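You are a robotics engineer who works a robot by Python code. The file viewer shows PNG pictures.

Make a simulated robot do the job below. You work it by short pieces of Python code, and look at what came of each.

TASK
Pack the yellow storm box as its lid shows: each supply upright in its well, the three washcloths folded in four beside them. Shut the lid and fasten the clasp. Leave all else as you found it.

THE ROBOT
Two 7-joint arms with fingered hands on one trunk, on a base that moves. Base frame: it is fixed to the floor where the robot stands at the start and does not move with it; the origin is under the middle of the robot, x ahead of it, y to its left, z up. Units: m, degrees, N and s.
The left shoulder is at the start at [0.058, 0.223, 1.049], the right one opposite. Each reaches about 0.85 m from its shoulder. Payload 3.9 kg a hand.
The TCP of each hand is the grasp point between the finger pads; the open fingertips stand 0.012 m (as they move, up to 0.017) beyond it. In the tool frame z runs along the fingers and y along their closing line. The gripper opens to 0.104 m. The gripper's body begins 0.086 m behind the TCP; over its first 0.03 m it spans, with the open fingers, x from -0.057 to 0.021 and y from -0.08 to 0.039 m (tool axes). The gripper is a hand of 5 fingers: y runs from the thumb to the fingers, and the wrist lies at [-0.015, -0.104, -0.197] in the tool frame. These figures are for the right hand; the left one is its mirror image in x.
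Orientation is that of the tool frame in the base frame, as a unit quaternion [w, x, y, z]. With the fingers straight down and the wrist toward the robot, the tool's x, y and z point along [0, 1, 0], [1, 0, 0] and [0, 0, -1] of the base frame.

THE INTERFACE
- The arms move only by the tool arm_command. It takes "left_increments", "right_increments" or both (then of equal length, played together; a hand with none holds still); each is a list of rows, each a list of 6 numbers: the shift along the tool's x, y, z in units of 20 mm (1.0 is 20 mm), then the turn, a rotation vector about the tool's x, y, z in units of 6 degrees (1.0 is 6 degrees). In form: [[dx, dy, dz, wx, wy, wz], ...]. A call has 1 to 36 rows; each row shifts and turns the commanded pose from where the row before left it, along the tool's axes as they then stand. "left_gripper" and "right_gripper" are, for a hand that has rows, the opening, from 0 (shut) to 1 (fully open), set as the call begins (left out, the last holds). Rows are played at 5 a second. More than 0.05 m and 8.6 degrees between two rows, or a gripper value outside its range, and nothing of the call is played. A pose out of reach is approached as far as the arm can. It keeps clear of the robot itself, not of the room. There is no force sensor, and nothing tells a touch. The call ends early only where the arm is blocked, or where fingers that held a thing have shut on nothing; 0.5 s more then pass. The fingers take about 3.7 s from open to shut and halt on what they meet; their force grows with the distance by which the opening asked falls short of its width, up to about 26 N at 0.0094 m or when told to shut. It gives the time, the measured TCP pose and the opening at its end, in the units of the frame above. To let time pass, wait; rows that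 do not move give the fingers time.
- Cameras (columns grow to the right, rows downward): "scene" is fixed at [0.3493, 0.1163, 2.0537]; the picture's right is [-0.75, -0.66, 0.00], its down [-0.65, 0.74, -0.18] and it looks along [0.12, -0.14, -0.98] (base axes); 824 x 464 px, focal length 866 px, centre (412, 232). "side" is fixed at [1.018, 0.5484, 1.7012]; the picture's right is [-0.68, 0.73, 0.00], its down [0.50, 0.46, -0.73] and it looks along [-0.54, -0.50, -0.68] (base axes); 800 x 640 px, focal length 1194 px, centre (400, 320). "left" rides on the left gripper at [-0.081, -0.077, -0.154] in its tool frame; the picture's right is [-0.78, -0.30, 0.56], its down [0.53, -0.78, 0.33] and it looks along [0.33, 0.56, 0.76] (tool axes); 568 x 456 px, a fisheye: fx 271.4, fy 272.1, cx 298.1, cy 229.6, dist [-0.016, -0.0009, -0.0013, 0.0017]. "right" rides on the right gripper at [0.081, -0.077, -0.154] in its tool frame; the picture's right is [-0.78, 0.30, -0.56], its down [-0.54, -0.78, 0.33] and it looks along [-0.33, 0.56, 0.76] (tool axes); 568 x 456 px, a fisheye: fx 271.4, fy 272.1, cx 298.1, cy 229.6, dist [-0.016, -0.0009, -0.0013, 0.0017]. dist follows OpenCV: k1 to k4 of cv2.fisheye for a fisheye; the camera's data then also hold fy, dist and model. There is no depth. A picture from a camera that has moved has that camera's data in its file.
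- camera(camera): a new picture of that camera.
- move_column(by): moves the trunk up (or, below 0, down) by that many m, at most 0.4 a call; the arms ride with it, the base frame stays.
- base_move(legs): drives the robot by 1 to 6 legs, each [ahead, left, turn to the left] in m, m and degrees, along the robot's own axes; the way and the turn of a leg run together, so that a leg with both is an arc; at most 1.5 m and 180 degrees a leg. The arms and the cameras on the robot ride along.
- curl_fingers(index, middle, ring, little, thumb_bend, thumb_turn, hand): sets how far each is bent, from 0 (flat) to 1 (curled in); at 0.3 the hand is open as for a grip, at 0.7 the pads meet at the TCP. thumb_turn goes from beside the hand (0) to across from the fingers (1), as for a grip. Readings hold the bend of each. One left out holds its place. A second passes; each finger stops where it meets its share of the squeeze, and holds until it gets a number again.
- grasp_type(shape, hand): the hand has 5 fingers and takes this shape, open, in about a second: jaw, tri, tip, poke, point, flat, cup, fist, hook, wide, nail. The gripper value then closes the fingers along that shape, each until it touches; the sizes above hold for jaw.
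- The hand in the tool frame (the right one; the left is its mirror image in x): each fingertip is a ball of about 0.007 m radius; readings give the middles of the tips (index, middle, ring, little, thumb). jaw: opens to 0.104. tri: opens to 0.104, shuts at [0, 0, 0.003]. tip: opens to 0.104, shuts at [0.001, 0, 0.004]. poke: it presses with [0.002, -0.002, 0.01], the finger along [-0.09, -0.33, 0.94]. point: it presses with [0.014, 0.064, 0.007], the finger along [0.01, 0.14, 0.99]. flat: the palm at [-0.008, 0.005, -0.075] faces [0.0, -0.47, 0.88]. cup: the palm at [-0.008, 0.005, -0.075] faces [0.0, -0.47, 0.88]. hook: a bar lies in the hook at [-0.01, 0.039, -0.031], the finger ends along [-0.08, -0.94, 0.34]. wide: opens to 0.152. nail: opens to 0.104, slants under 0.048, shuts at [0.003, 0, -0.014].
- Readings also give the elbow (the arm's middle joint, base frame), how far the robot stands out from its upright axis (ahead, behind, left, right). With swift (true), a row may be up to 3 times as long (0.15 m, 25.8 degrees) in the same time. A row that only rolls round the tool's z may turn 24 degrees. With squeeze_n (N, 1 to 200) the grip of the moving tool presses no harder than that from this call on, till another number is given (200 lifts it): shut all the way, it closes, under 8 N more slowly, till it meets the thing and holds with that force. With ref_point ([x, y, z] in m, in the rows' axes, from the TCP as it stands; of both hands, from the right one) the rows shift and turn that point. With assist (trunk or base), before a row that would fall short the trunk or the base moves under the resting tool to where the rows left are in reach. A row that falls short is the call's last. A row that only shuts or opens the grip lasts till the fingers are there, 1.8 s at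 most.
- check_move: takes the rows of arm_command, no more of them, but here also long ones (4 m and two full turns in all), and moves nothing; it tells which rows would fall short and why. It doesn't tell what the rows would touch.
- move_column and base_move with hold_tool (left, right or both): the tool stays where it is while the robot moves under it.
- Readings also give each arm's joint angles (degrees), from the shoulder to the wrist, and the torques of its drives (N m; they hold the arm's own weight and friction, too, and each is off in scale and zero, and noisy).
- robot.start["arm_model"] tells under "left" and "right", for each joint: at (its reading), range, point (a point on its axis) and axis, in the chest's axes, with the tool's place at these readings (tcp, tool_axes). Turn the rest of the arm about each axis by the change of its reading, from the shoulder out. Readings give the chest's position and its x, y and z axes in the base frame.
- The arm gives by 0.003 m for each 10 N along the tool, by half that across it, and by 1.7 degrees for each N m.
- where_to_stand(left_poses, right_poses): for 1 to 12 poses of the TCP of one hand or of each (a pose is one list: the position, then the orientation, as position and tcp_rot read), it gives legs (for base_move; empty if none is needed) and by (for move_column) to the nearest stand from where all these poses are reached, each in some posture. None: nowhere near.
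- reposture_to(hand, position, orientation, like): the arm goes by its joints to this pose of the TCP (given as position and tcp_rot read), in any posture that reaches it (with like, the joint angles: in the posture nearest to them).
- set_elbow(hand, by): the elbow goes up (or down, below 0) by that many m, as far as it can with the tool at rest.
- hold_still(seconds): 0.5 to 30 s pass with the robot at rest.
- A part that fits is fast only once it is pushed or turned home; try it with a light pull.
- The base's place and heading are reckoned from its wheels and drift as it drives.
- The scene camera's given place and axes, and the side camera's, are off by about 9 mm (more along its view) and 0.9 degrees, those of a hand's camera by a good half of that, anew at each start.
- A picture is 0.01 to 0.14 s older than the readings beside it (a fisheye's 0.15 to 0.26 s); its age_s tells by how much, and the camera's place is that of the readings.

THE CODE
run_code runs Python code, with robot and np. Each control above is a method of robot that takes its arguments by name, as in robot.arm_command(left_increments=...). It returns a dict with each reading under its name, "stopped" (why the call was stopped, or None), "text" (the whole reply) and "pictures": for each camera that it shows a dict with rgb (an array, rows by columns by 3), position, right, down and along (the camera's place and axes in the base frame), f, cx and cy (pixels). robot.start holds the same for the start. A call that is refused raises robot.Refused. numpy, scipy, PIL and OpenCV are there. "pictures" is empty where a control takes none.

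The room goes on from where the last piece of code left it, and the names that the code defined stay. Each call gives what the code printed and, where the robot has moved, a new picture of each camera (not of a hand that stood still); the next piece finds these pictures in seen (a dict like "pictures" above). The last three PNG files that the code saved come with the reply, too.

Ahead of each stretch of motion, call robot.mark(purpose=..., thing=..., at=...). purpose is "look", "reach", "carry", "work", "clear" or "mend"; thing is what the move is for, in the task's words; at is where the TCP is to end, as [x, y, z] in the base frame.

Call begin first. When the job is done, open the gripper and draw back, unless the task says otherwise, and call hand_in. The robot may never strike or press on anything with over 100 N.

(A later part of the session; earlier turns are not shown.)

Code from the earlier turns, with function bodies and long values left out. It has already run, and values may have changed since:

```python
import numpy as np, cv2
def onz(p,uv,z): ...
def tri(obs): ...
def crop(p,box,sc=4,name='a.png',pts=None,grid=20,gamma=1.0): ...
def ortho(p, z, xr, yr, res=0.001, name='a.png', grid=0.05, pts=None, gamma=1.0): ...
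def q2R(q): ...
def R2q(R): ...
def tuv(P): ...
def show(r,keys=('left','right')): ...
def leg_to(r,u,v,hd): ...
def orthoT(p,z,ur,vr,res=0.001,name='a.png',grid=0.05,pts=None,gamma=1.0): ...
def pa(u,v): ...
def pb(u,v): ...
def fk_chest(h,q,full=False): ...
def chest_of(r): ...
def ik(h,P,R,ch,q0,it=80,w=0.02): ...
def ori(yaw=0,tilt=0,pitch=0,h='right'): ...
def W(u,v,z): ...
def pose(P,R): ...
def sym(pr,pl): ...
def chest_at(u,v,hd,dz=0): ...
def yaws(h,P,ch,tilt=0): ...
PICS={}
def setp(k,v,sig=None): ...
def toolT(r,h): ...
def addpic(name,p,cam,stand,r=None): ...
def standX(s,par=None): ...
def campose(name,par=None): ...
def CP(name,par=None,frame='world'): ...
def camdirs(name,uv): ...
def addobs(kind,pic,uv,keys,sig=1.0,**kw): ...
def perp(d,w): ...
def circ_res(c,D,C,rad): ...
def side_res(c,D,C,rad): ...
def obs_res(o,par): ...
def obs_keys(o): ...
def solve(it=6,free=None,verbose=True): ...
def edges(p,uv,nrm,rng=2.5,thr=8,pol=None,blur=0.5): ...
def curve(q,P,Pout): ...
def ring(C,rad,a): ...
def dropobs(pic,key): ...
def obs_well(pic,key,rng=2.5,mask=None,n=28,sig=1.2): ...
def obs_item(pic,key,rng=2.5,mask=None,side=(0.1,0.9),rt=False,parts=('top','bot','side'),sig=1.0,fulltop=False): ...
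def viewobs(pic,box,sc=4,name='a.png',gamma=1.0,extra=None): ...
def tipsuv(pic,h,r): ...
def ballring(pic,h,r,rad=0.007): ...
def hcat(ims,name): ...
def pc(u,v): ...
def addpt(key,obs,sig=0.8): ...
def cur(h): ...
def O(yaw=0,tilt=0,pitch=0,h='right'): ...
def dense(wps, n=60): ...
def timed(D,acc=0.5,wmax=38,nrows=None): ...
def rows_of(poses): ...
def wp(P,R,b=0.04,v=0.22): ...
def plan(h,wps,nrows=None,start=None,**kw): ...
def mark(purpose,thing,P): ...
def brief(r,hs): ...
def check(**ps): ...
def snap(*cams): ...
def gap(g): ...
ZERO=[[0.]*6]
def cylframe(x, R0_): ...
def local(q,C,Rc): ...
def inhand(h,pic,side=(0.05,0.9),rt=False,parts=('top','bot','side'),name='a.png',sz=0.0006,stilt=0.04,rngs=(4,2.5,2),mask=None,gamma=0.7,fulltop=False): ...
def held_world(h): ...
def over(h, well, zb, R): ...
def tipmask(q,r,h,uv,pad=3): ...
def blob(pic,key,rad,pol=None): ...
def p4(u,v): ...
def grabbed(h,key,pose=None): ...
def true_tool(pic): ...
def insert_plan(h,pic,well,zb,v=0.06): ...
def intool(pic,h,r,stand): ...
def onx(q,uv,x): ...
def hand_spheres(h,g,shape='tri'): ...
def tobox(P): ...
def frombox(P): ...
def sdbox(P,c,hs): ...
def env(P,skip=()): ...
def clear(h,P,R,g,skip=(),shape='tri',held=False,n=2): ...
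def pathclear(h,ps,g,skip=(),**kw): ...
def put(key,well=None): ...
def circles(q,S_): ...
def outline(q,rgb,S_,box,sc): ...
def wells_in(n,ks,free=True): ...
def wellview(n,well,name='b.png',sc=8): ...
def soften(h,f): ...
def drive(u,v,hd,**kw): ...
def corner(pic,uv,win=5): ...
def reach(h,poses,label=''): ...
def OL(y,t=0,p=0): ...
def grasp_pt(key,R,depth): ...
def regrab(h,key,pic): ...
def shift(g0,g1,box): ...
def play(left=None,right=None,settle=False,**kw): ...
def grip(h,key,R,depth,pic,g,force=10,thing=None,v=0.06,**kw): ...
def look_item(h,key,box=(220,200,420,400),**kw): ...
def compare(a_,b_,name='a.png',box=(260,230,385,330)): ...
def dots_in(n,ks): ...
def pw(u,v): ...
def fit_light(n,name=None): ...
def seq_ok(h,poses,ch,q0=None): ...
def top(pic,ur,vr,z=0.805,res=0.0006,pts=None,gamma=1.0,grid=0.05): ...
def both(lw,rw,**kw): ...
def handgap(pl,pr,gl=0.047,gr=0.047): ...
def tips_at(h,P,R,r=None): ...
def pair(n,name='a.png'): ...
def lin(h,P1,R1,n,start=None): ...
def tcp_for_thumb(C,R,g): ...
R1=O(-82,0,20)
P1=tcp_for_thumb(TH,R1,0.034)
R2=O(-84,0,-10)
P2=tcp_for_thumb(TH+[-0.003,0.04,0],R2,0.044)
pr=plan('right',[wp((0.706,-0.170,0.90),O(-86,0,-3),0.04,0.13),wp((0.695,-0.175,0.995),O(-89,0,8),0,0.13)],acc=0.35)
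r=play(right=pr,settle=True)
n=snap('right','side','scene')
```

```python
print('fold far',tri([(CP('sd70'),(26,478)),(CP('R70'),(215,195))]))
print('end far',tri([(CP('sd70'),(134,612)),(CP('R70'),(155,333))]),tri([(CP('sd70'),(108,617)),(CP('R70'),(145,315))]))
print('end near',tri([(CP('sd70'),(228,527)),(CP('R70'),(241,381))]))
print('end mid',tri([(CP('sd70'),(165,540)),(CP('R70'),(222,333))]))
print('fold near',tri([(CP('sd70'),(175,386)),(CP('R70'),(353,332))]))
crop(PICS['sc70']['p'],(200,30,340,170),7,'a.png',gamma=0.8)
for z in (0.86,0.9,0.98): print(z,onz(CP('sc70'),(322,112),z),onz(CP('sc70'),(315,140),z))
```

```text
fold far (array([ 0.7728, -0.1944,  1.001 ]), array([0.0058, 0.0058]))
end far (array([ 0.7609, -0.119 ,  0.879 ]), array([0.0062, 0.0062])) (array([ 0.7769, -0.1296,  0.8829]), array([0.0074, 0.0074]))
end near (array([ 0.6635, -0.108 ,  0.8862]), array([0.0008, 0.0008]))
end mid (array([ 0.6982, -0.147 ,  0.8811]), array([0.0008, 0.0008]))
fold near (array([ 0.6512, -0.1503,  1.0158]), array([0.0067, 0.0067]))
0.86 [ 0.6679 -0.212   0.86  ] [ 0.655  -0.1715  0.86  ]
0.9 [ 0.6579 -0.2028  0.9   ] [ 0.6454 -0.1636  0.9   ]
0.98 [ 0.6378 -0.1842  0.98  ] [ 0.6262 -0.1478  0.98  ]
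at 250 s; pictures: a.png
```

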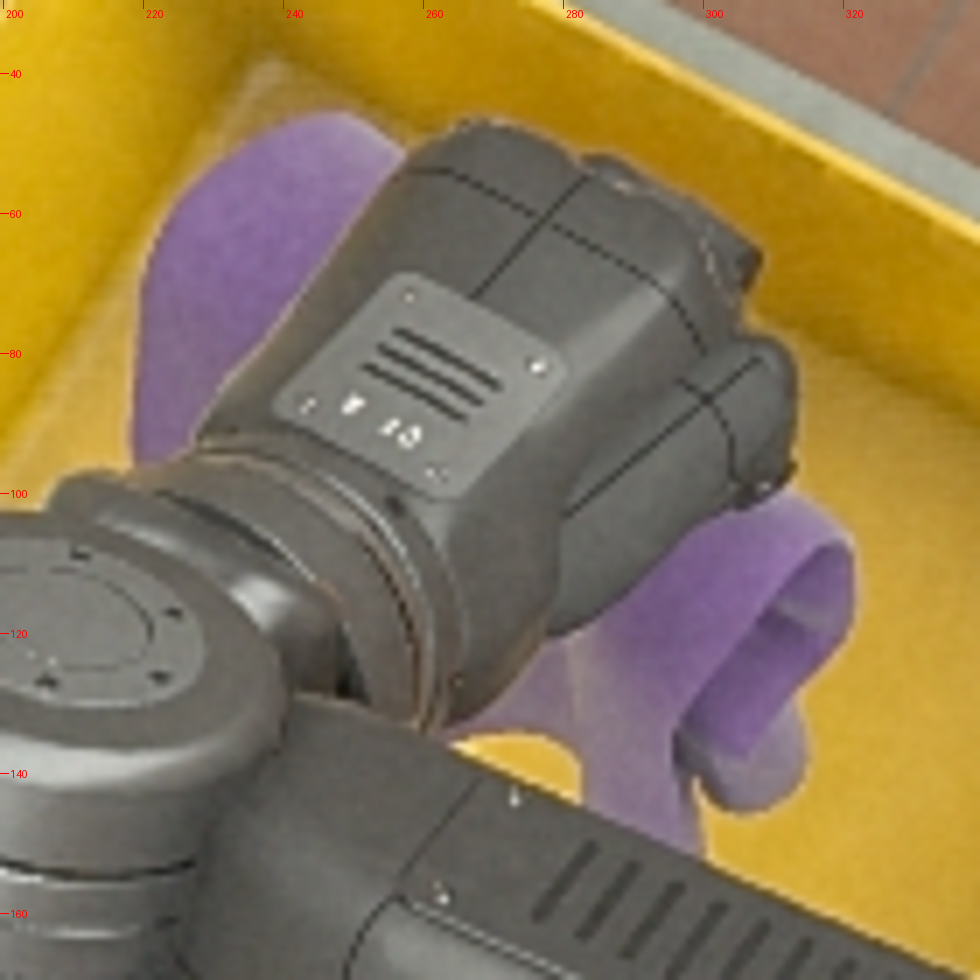

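```python
wps=[wp((0.695,-0.236,0.955),O(-89,0,26),0.02,0.12),wp((0.697,-0.228,0.916),O(-89,0,26),0.012,0.10),wp((0.706,-0.145,0.895),O(-89,0,22),0.03,0.11),wp((0.718,-0.092,0.843),O(-89,0,15),0,0.10)]
pr=plan('right',wps,acc=0.3)
t=check(right=pr); pathclear('right',pr,0.012); print(len(pr))
print(clear('right',np.array((0.718,-0.075,0.848)),O(-89,0,12),0.03,n=4))
if 'fall short' not in t:
    mark('mend','purple washcloth',(0.718,-0.092,0.843))
    r=play(right=pr,settle=True)
    n=snap('right','scene','side')
    hcat([top(k,(0.58,0.87),(-0.29,0.0),z=0.82,res=0.0005) for k in n],'a.png')
```

```text
check: every row is in reach
right fingertips at the last pose, as now bent (base frame): [[0.734, 0.037, 0.841], [0.708, 0.035, 0.842], [0.692, 0.062, 0.905], [0.68, 0.062, 0.909], [0.721, 0.057, 0.838]]
clear mm (row): [(17.6, 'rightw', 5), (22.1, 'floor', 14), (23.6, 'div', 14), (27.7, 'table', 14), (36.1, 'foam', 14), (53.8, 'lid', 13)]
15
[(8.6, 'div'), (21.1, 'foam'), (26.0, 'floor'), (27.1, 'bandage')]
t 254.8 stopped None chest z 1.059
 right [ 0.7172 -0.0928  0.8438] y [ 0.018 -0.965  0.262] z [ 0.009 -0.261 -0.965] gap 0.0059 J [109.0, 39.4, -117.8, 64.8, -121.8, 94.9, -64.6] elbow [ 0.42 -0.03  1.08]
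pics ['R71', 'sc71', 'sd71']
at 255 s; pictures: scene, right, side, a.png
```

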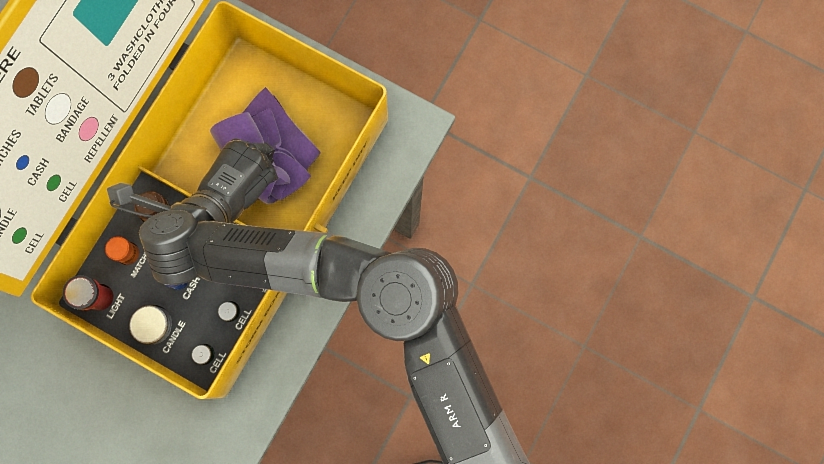

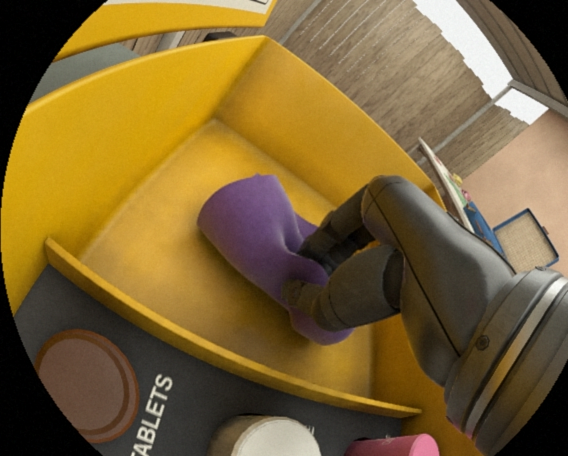

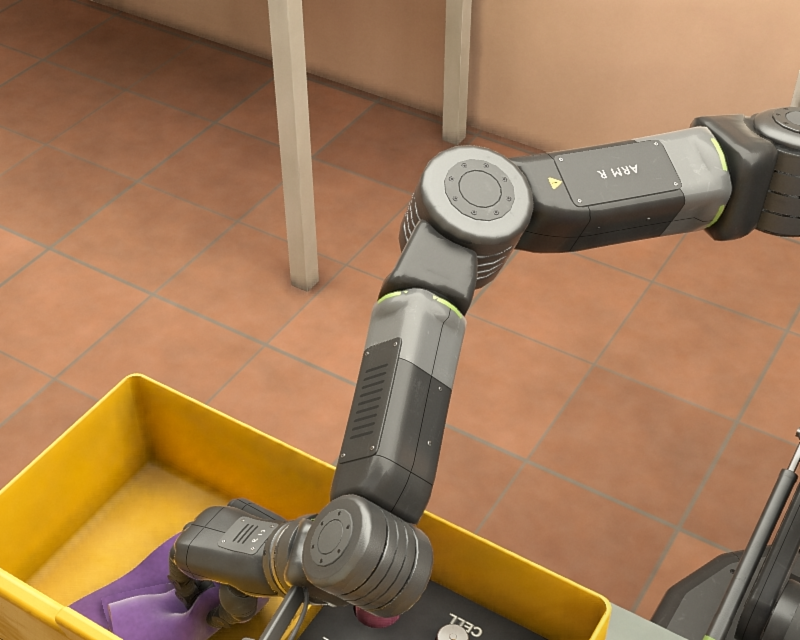

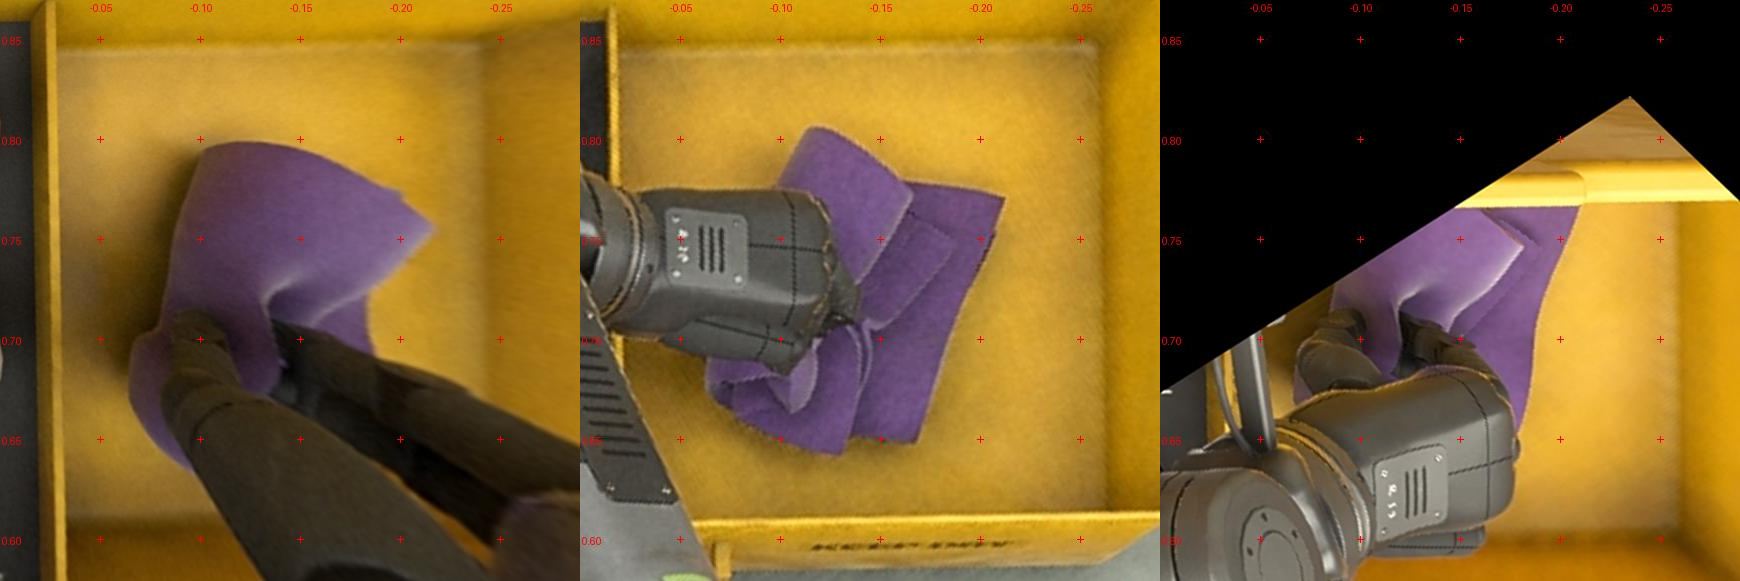

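```python
p0=lin('right',(0.718,-0.074,0.848),O(-89,0,4),5)
pr_=plan('right',[wp((0.718,-0.058,0.868),O(-89,0,-4),0.01,0.06),wp((0.716,-0.052,0.925),O(-89,0,-4),0,0.10)],start=p0[-1])
pr=p0+pr_[1:]; print(len(pr)); t=check(right=pr); pathclear('right',pr,0.032)
if 'fall short' not in t:
    mark('clear','purple washcloth',(0.716,-0.052,0.925))
    r=play(right=pr,right_gripper=gap(0.032),settle=True)
    n=snap('right','scene','side')
    hcat([top(k,(0.58,0.87),(-0.29,0.0),z=0.82,res=0.0005) for k in n],'a.png')
```

```text
12
check: every row is in reach
right fingertips at the last pose, as now bent (base frame): [[0.716, 0.075, 0.918], [0.699, 0.075, 0.921], [0.688, 0.081, 0.99], [0.676, 0.079, 0.995], [0.711, 0.096, 0.923]]
clear mm (row): [(10.0, 'div', 7), (20.8, 'floor', 1), (22.9, 'foam', 7), (26.4, 'table', 1), (27.5, 'bandage', 7), (63.7, 'lid', 9)]
t 257.5 stopped None chest z 1.059
 right [ 0.7162 -0.0522  0.9242] y [ 0.021 -0.997 -0.071] z [-0.004  0.071 -0.998] gap 0.0342 J [116.5, 41.5, -107.8, 61.4, -107.8, 99.4, -76.1] elbow [ 0.4  -0.04  1.12]
pics ['R72', 'sc72', 'sd72']
at 258 s; pictures: scene, right, side, a.png
```

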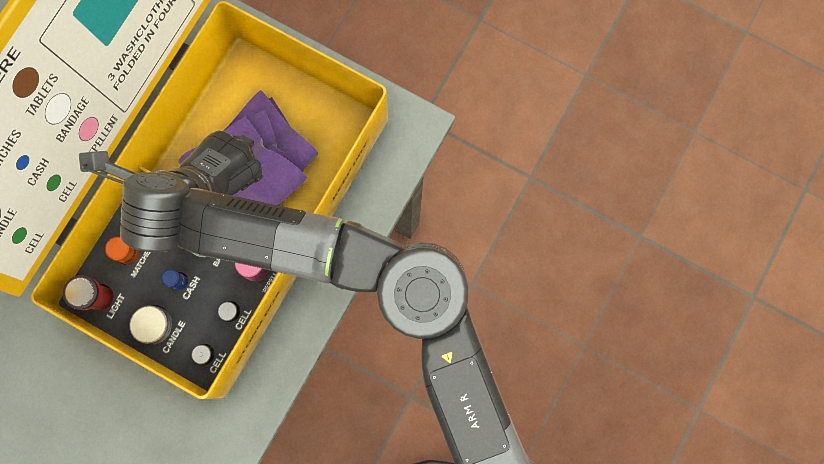

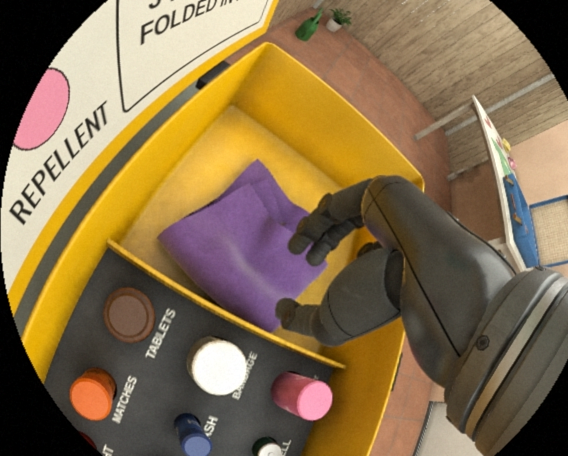

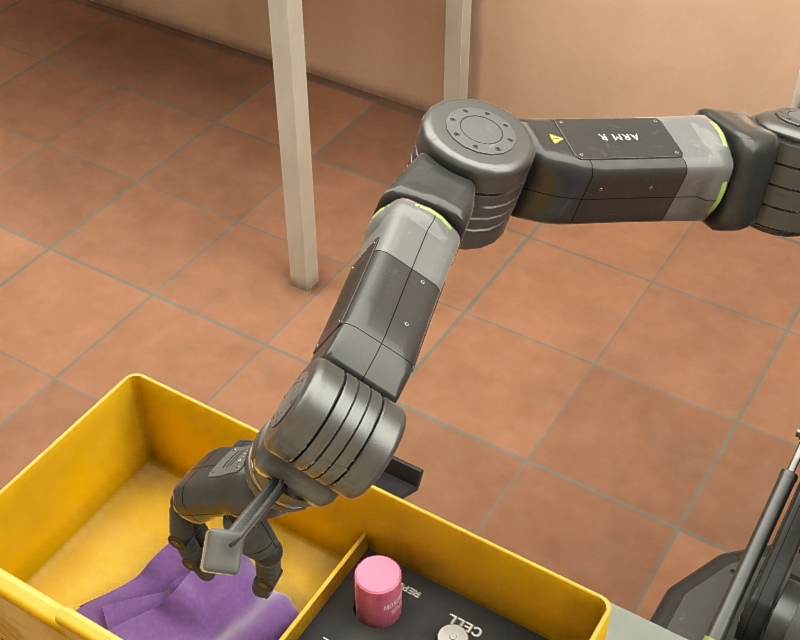

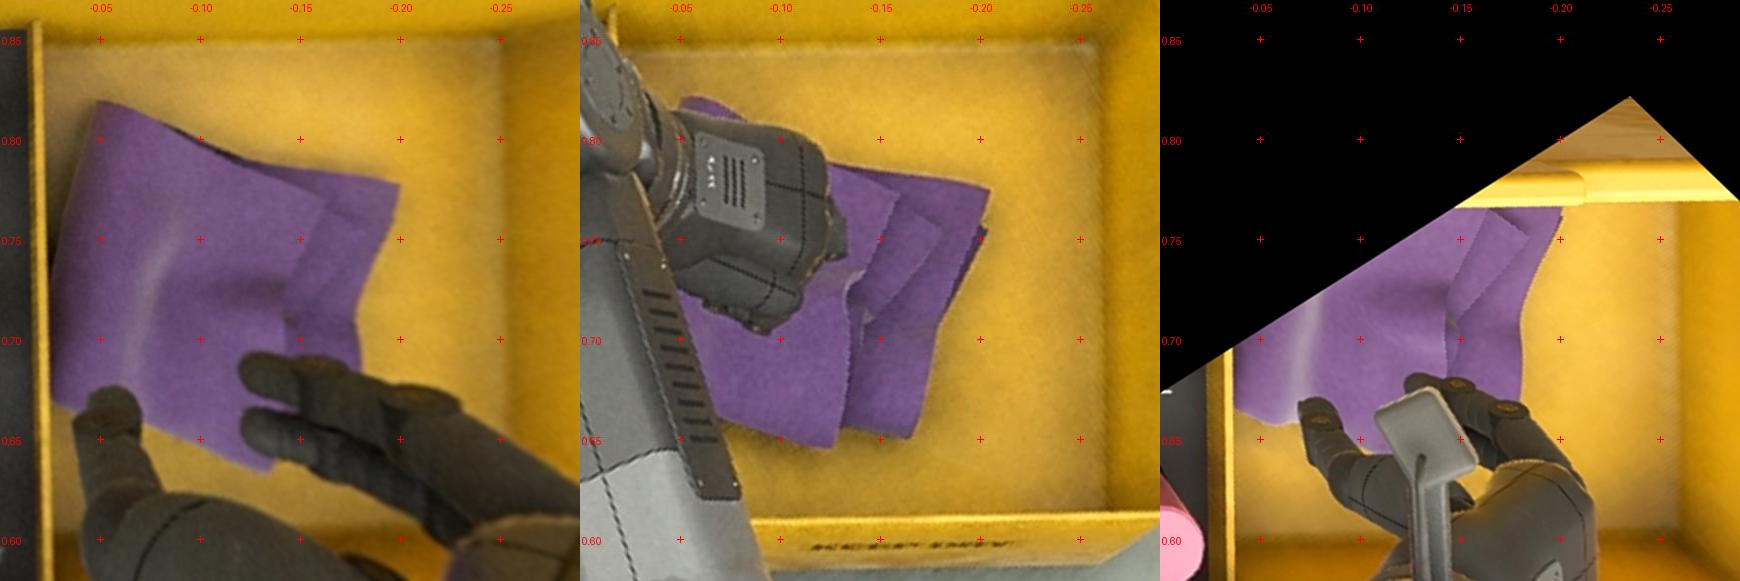

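```python
crop(PICS['R72']['p'],(150,150,340,340),5,'a.png',gamma=0.7)
crop(PICS['sd72']['p'],(70,520,310,640),4.5,'b.png',gamma=0.8)
crop(PICS['sc72']['p'],(210,80,330,210),7,'c.png',gamma=0.7)
```

```text
at 258 s; pictures: a.png, b.png, c.png
```

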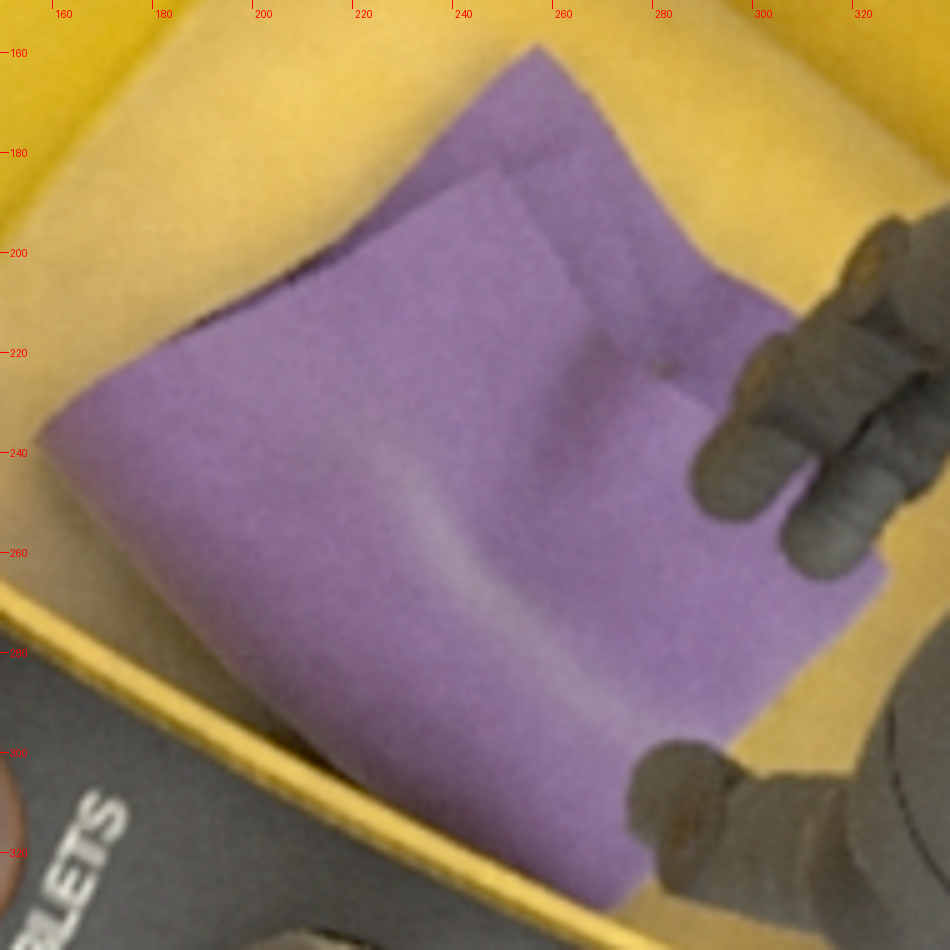

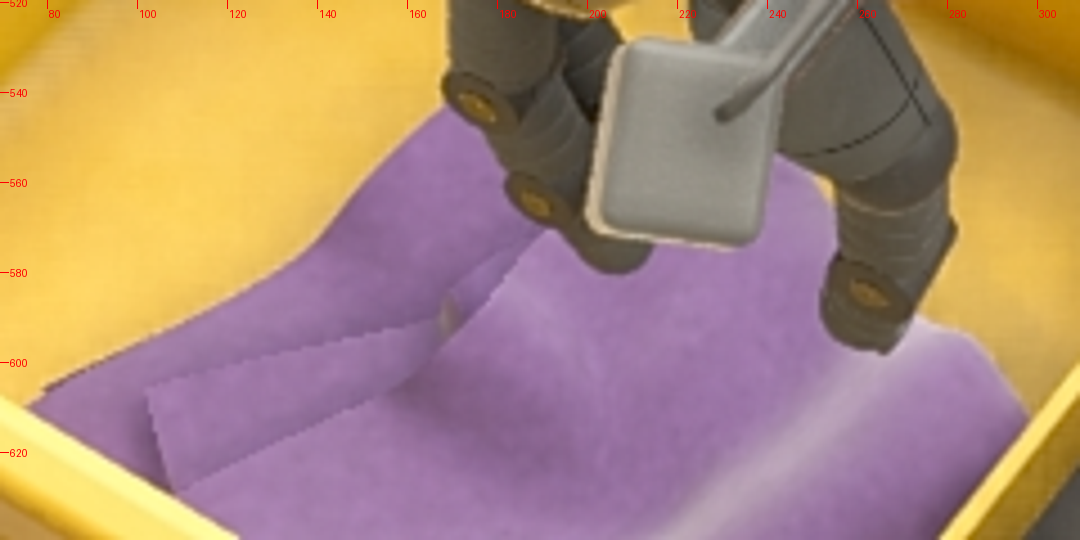

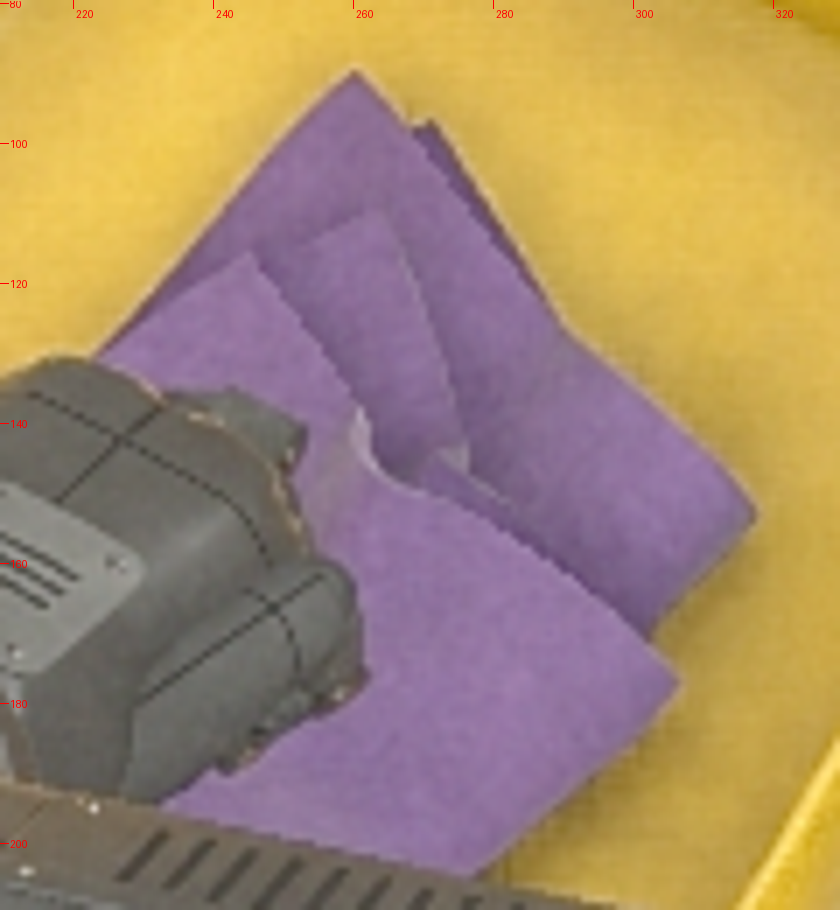

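```python
def T3(**k): return tri([(CP(n),uv) for n,uv in k.items()])
print('top far corner',T3(sd72=(109,628.5),sc72=(245,115.5),R72=(249,183)))
print('2nd corner',T3(sd72=(102,606),sc72=(263.5,109)))
print('2nd kink',T3(sd72=(167,588),sc72=(276,146),R72=(283,223)))
print('wave',T3(sd72=(183,578),sc72=(268,149.5)),T3(R72=(275,220),sc72=(266,148.5)))
print('top near corner',T3(R72=(327,265),sc72=(306.5,177)))
print('bottom far',T3(R72=(257,158.5),sc72=(260,89.5)), onz(CP('sc72'),(318,153),0.815), onz(CP('sc72'),(290,126),0.813))
print('fold far',T3(R72=(156.5,237.5),sc72=(178,163)))
```

```text
top far corner (array([ 0.7698, -0.1572,  0.8301]), array([0.0011, 0.0005, 0.0014]))
2nd corner (array([ 0.7535, -0.1809,  0.8254]), array([0.0002, 0.0002]))
2nd kink (array([ 0.7096, -0.1441,  0.8234]), array([0.0026, 0.0021, 0.0016]))
wave (array([ 0.7071, -0.1266,  0.8523]), array([0.0008, 0.0008])) (array([ 0.7206, -0.1343,  0.8271]), array([0.0039, 0.0039]))
top near corner (array([ 0.6431, -0.1234,  0.8353]), array([0.0004, 0.0004]))
bottom far (array([ 0.7777, -0.2063,  0.812 ]), array([0.0004, 0.0004])) [ 0.6517 -0.1657  0.815 ] [ 0.7094 -0.1806  0.813 ]
fold far (array([ 0.8199, -0.0491,  0.8183]), array([0.0001, 0.0001]))
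at 258 s; pictures: none, as the robot has not moved
```

```python
Rp=O(-100,0,-4); Pp=np.array([0.706,-0.1275,0.8287])
pr=plan('right',[wp(Pp+[0,0,0.055],Rp,0.03,0.14),wp(Pp,Rp,0,0.07)]); t=check(right=pr); pathclear('right',pr,0.041)
mark('mend','purple washcloth',Pp)
r=play(right=pr,right_gripper=gap(0.041))
r=play(right=ZERO,right_gripper=0,settle=True); print(r['right_fingertips'])
n=snap('right','side','scene')
crop(PICS[n[0]]['p'],(130,120,400,400),3.3,'a.png',gamma=0.7,grid=50)
crop(PICS[n[1]]['p'],(70,500,310,640),4.5,'b.png',gamma=0.8)
```

```text
check: every row is in reach
right fingertips at the last pose, as now bent (base frame): [[0.726, -0.012, 0.823], [0.708, -0.012, 0.823], [0.691, 0.013, 0.885], [0.68, 0.013, 0.891], [0.716, 0.035, 0.828]]
clear mm (row): [(9.2, 'floor', 7), (14.8, 'table', 7), (50.9, 'div', 2), (52.9, 'lid', 7), (53.9, 'front', 6), (55.5, 'bandage', 1)]
t 259.8 stopped None chest z 1.059
 right [ 0.7059 -0.1272  0.8296] y [-0.174 -0.982 -0.076] z [ 0.01   0.075 -0.997] gap 0.0406 J [105.9, 43.5, -108.9, 50.7, -108.5, 91.4, -72.6] elbow [ 0.4  -0.05  1.07]
t 262.4 stopped None chest z 1.059
 right [ 0.7064 -0.1266  0.8294] y [-0.172 -0.982 -0.074] z [ 0.01   0.073 -0.997] gap 0.0008 J [105.9, 43.4, -108.9, 50.7, -108.5, 91.4, -72.6] elbow [ 0.4  -0.05  1.07]
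[[0.0096, 0.0018, 0.0037], [-0.0121, 0.003, 0.0017], [-0.025, -0.0069, -0.0593], [-0.036, -0.0074, -0.0667], [0.0002, -0.0131, 0.0023]]
pics ['R73', 'sd73', 'sc73']
at 262 s; pictures: scene, right, side, a.png, b.png
```

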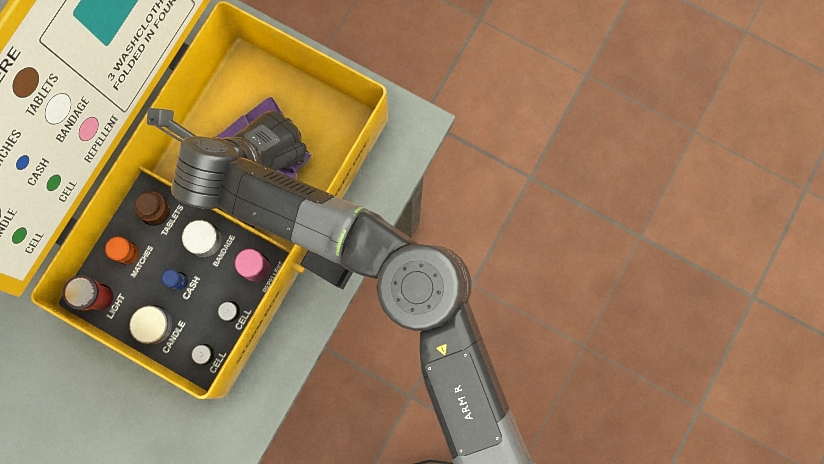

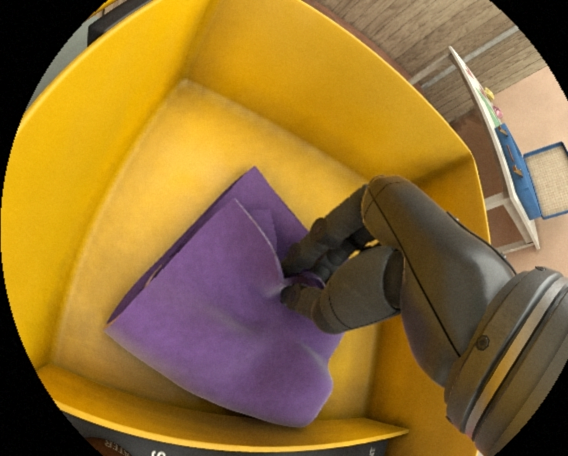

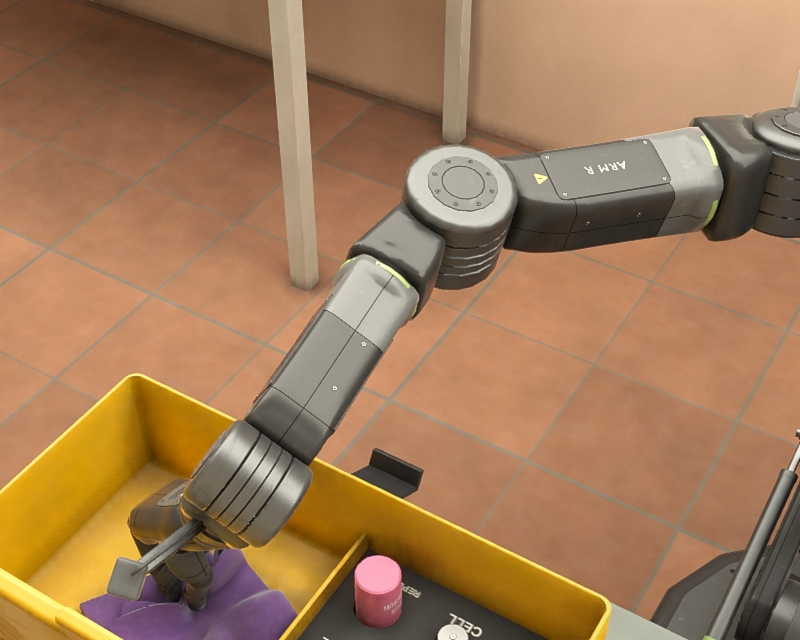

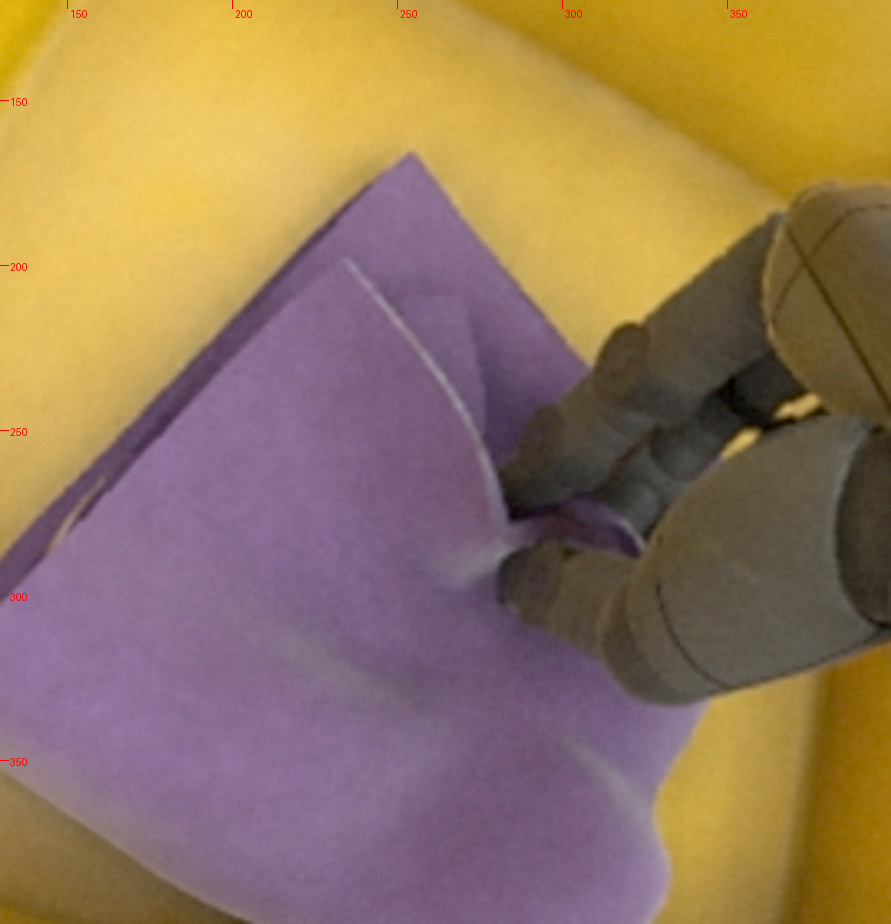

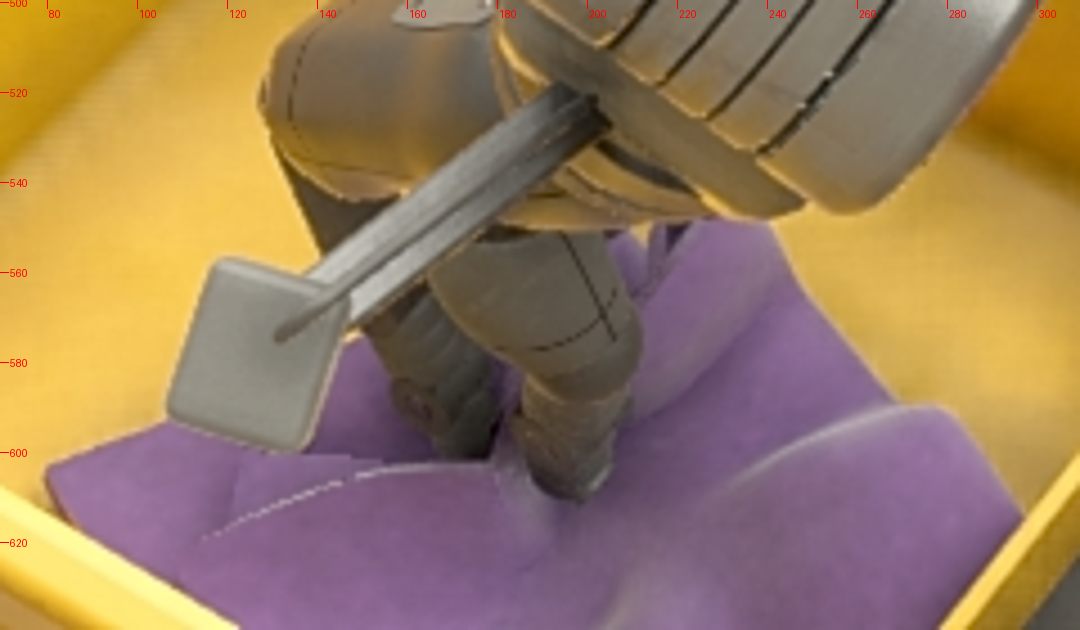

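```python
pr=plan('right',[wp((0.704,-0.140,0.862),O(-100,0,-4),0.015,0.08),wp((0.700,-0.161,0.843),O(-100,0,-4),0,0.06)],acc=0.25)
mark('mend','purple washcloth',(0.700,-0.161,0.843))
r=play(right=pr,settle=True)
n=snap('right','side','scene')
hcat([top(k,(0.58,0.87),(-0.29,0.0),z=0.82,res=0.0005) for k in n],'a.png')
```

```text
t 264.0 stopped None chest z 1.059
 right [ 0.6986 -0.1613  0.8422] y [-0.182 -0.981 -0.068] z [ 0.013  0.067 -0.998] gap 0.0000 J [107.0, 45.5, -109.0, 48.2, -109.4, 90.5, -76.7] elbow [ 0.4  -0.05  1.08]
pics ['R74', 'sd74', 'sc74']
at 265 s; pictures: scene, right, side, a.png
```

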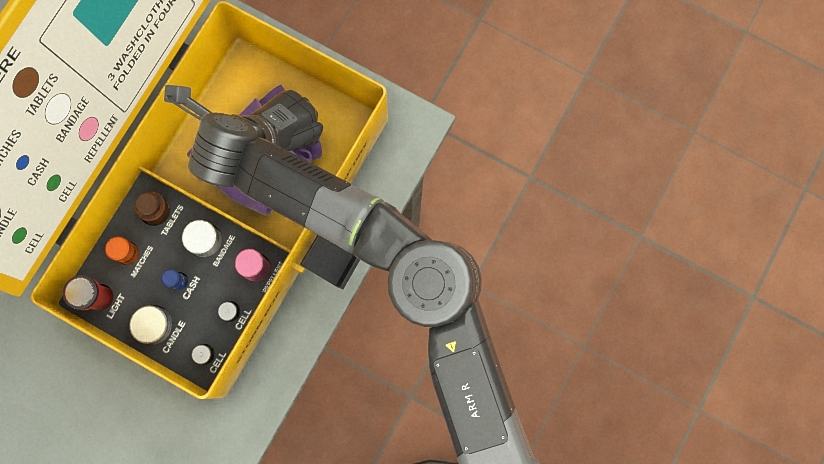

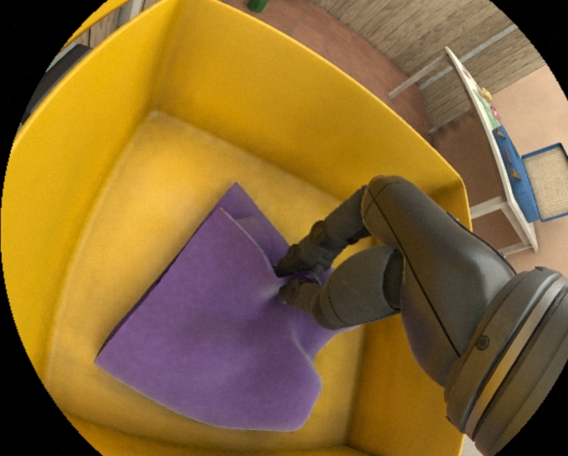

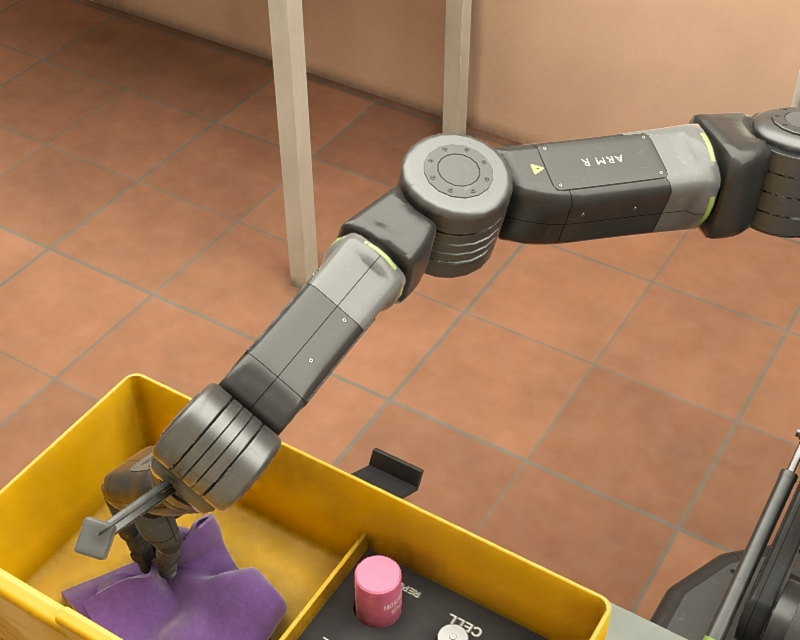

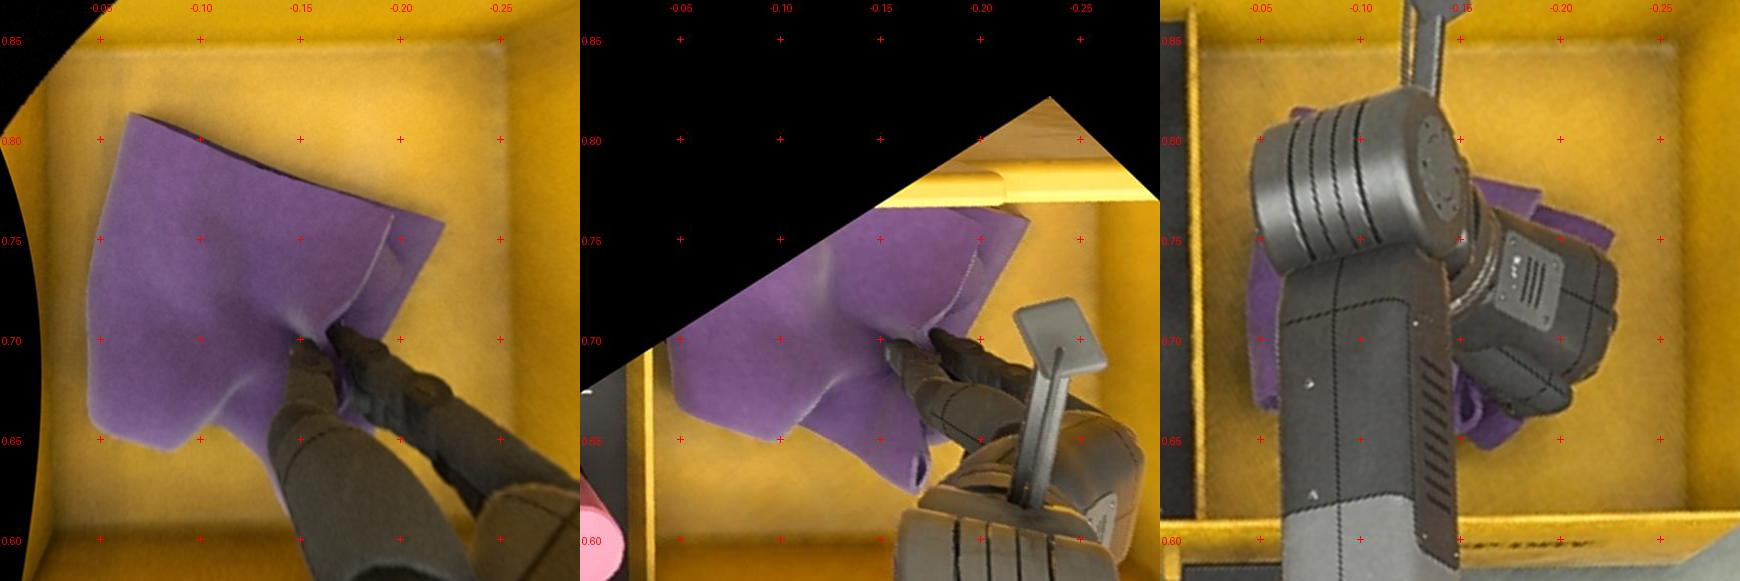

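```python
p0=lin('right',(0.697,-0.181,0.840),O(-100,0,-2),5)
pr_=plan('right',[wp((0.697,-0.181,0.885),O(-100,0,0),0.02,0.12),wp((0.68,-0.12,0.99),O(-90,0,3),0.05),wp((0.62,0.30,0.985),O(-15,0,0),0)],start=p0[-1])
pr=p0+pr_[1:]; print(len(pr)); pathclear('right',pr,0.047)
for yw,tl in ((0,0),(8,0),(12,0),(0,5),(0,-5),(6,-3),(6,3)):
    ex=[(np.array(P),O(yw,tl)) for P in ((0.64,0.45,0.93),(0.668,0.626,0.87),(0.668,0.626,0.812),(0.668,0.626,0.90),(0.70,0.55,0.975))]
    t=robot.check_move(right_increments=rows_of(pr+ex))['text']; print(yw,tl,t.split('right fingertips')[0][:200])
```

```text
22
clear mm (row): [(21.3, 'floor', 5), (26.9, 'table', 5), (29.7, 'rightw', 5), (44.3, 'front', 5), (50.1, 'leftw', 19), (74.6, 'lid', 8)]
0 0 right hand would fall short: row 23, 24, 25 (row 23: joint 2 at its end (1 is at the shoulder); short by 0.014 m and 0.0 degrees; another posture of the arm reaches the last pose; with assist the robo
8 0 right hand would fall short: row 24, 25 (row 24: joint 2 at its end (1 is at the shoulder); short by 0.01 m and 0.0 degrees; another posture of the arm reaches the last pose; with assist the robot loo
12 0 every row is in reach

0 5 every row is in reach

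0 -5 right hand would fall short: row 23, 24, 25, 26 (row 23: joint 2 at its end (1 is at the shoulder); short by 0.034 m and 0.0 degrees; another posture of the arm reaches the last pose; with assist the 
6 -3 right hand would fall short: row 23, 24, 25 (row 23: joint 2 at its end (1 is at the shoulder); short by 0.014 m and 0.0 degrees; another posture of the arm reaches the last pose; with assist the robo
6 3 every row is in reach
at 265 s; pictures: scene, side
```

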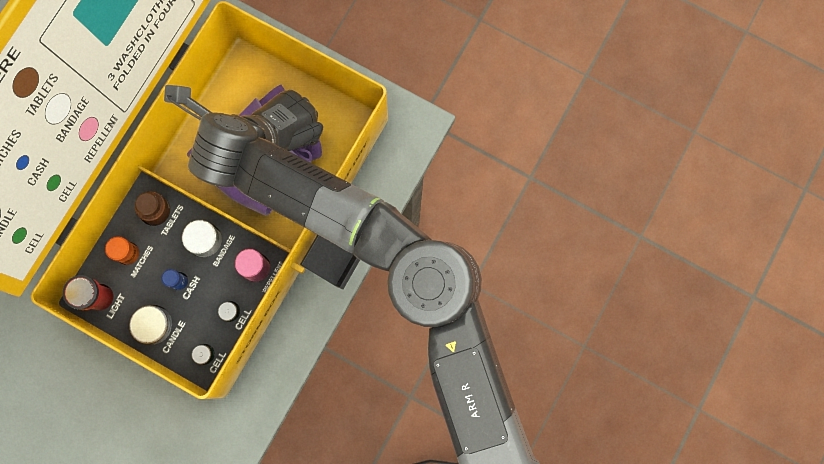

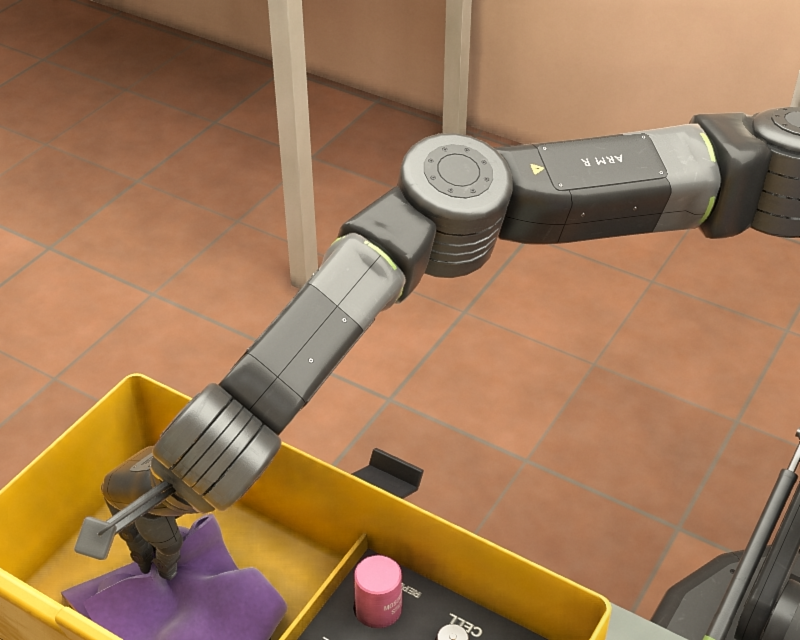

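```python
RT=O(3,5,0)
pr_=plan('right',[wp((0.697,-0.181,0.885),O(-100,0,0),0.02,0.12),wp((0.68,-0.12,0.99),O(-90,0,3),0.05),wp((0.62,0.30,0.985),O(-18,0,0),0.12),wp((0.668,0.626,0.862),RT,0)],start=p0[-1])
pr=p0+pr_[1:]
pl_=plan('left',[wp((0.668,0.872,0.862),OL(0),0,0.12)])
pl=[pl_[0]]*(len(pr)-len(pl_)-6)+pl_+[pl_[-1]]*6
print(len(pl),len(pr)); t=check(left=pl,right=pr); pathclear('right',pr,0.047); handgap(pl,pr)
if 'fall short' not in t:
    mark('clear','purple washcloth',(0.68,-0.12,0.99))
    r=play(left=pl,right=pr,right_gripper=gap(0.045),settle=True)
    n=snap('left','right','scene','side')
    hcat([top(k,(0.58,0.87),(-0.29,0.0),z=0.82,res=0.0005) for k in n[2:]],'a.png')
    hcat([top(k,(0.48,0.86),(0.56,0.94),z=0.805,res=0.0006) for k in n[:2]],'b.png')
```

```text
30 30
check: every row is in reach
left fingertips at the last pose, as now bent (base frame): [[0.516, 0.983, 0.857], [0.513, 1.0, 0.858], [0.473, 1.008, 0.918], [0.47, 1.018, 0.924], [0.453, 0.978, 0.859]]
right fingertips at the last pose, as now bent (base frame): [[0.532, 0.752, 0.858], [0.537, 0.735, 0.857], [0.535, 0.711, 0.924], [0.537, 0.698, 0.929], [0.519, 0.74, 0.857]]
clear mm (row): [(21.3, 'floor', 5), (26.9, 'table', 5), (29.7, 'rightw', 5), (44.3, 'front', 5), (47.8, 'leftw', 19), (74.5, 'lid', 8)]
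hand gap mm [705. 707. 710. 712. 715. 718. 715. 710. 689. 664. 632. 593. 553. 515. 480. 446. 410. 378. 351. 326. 305. 284. 265. 237. 200. 163. 126.  91.  65.
  55.]
t 271.5 stopped None chest z 1.058
 left [0.6674 0.8737 0.861 ] y [ 1.     0.002 -0.003] z [-0.003  0.    -1.   ] gap 0.0479 J [97.7, 75.0, -85.7, 85.9, 81.1, -56.0, 13.3] elbow [0.26 0.92 1.05]
 right [0.6666 0.6249 0.8614] y [0.999 0.052 0.001] z [-0.004  0.087 -0.996] gap 0.0451 J [104.0, -21.0, -95.4, 52.4, -117.5, 71.5, -101.6] elbow [0.45 0.3  1.07]
pics ['L75', 'R75', 'sc75', 'sd75']
at 272 s; pictures: scene, right, left, side, a.png, b.png
```

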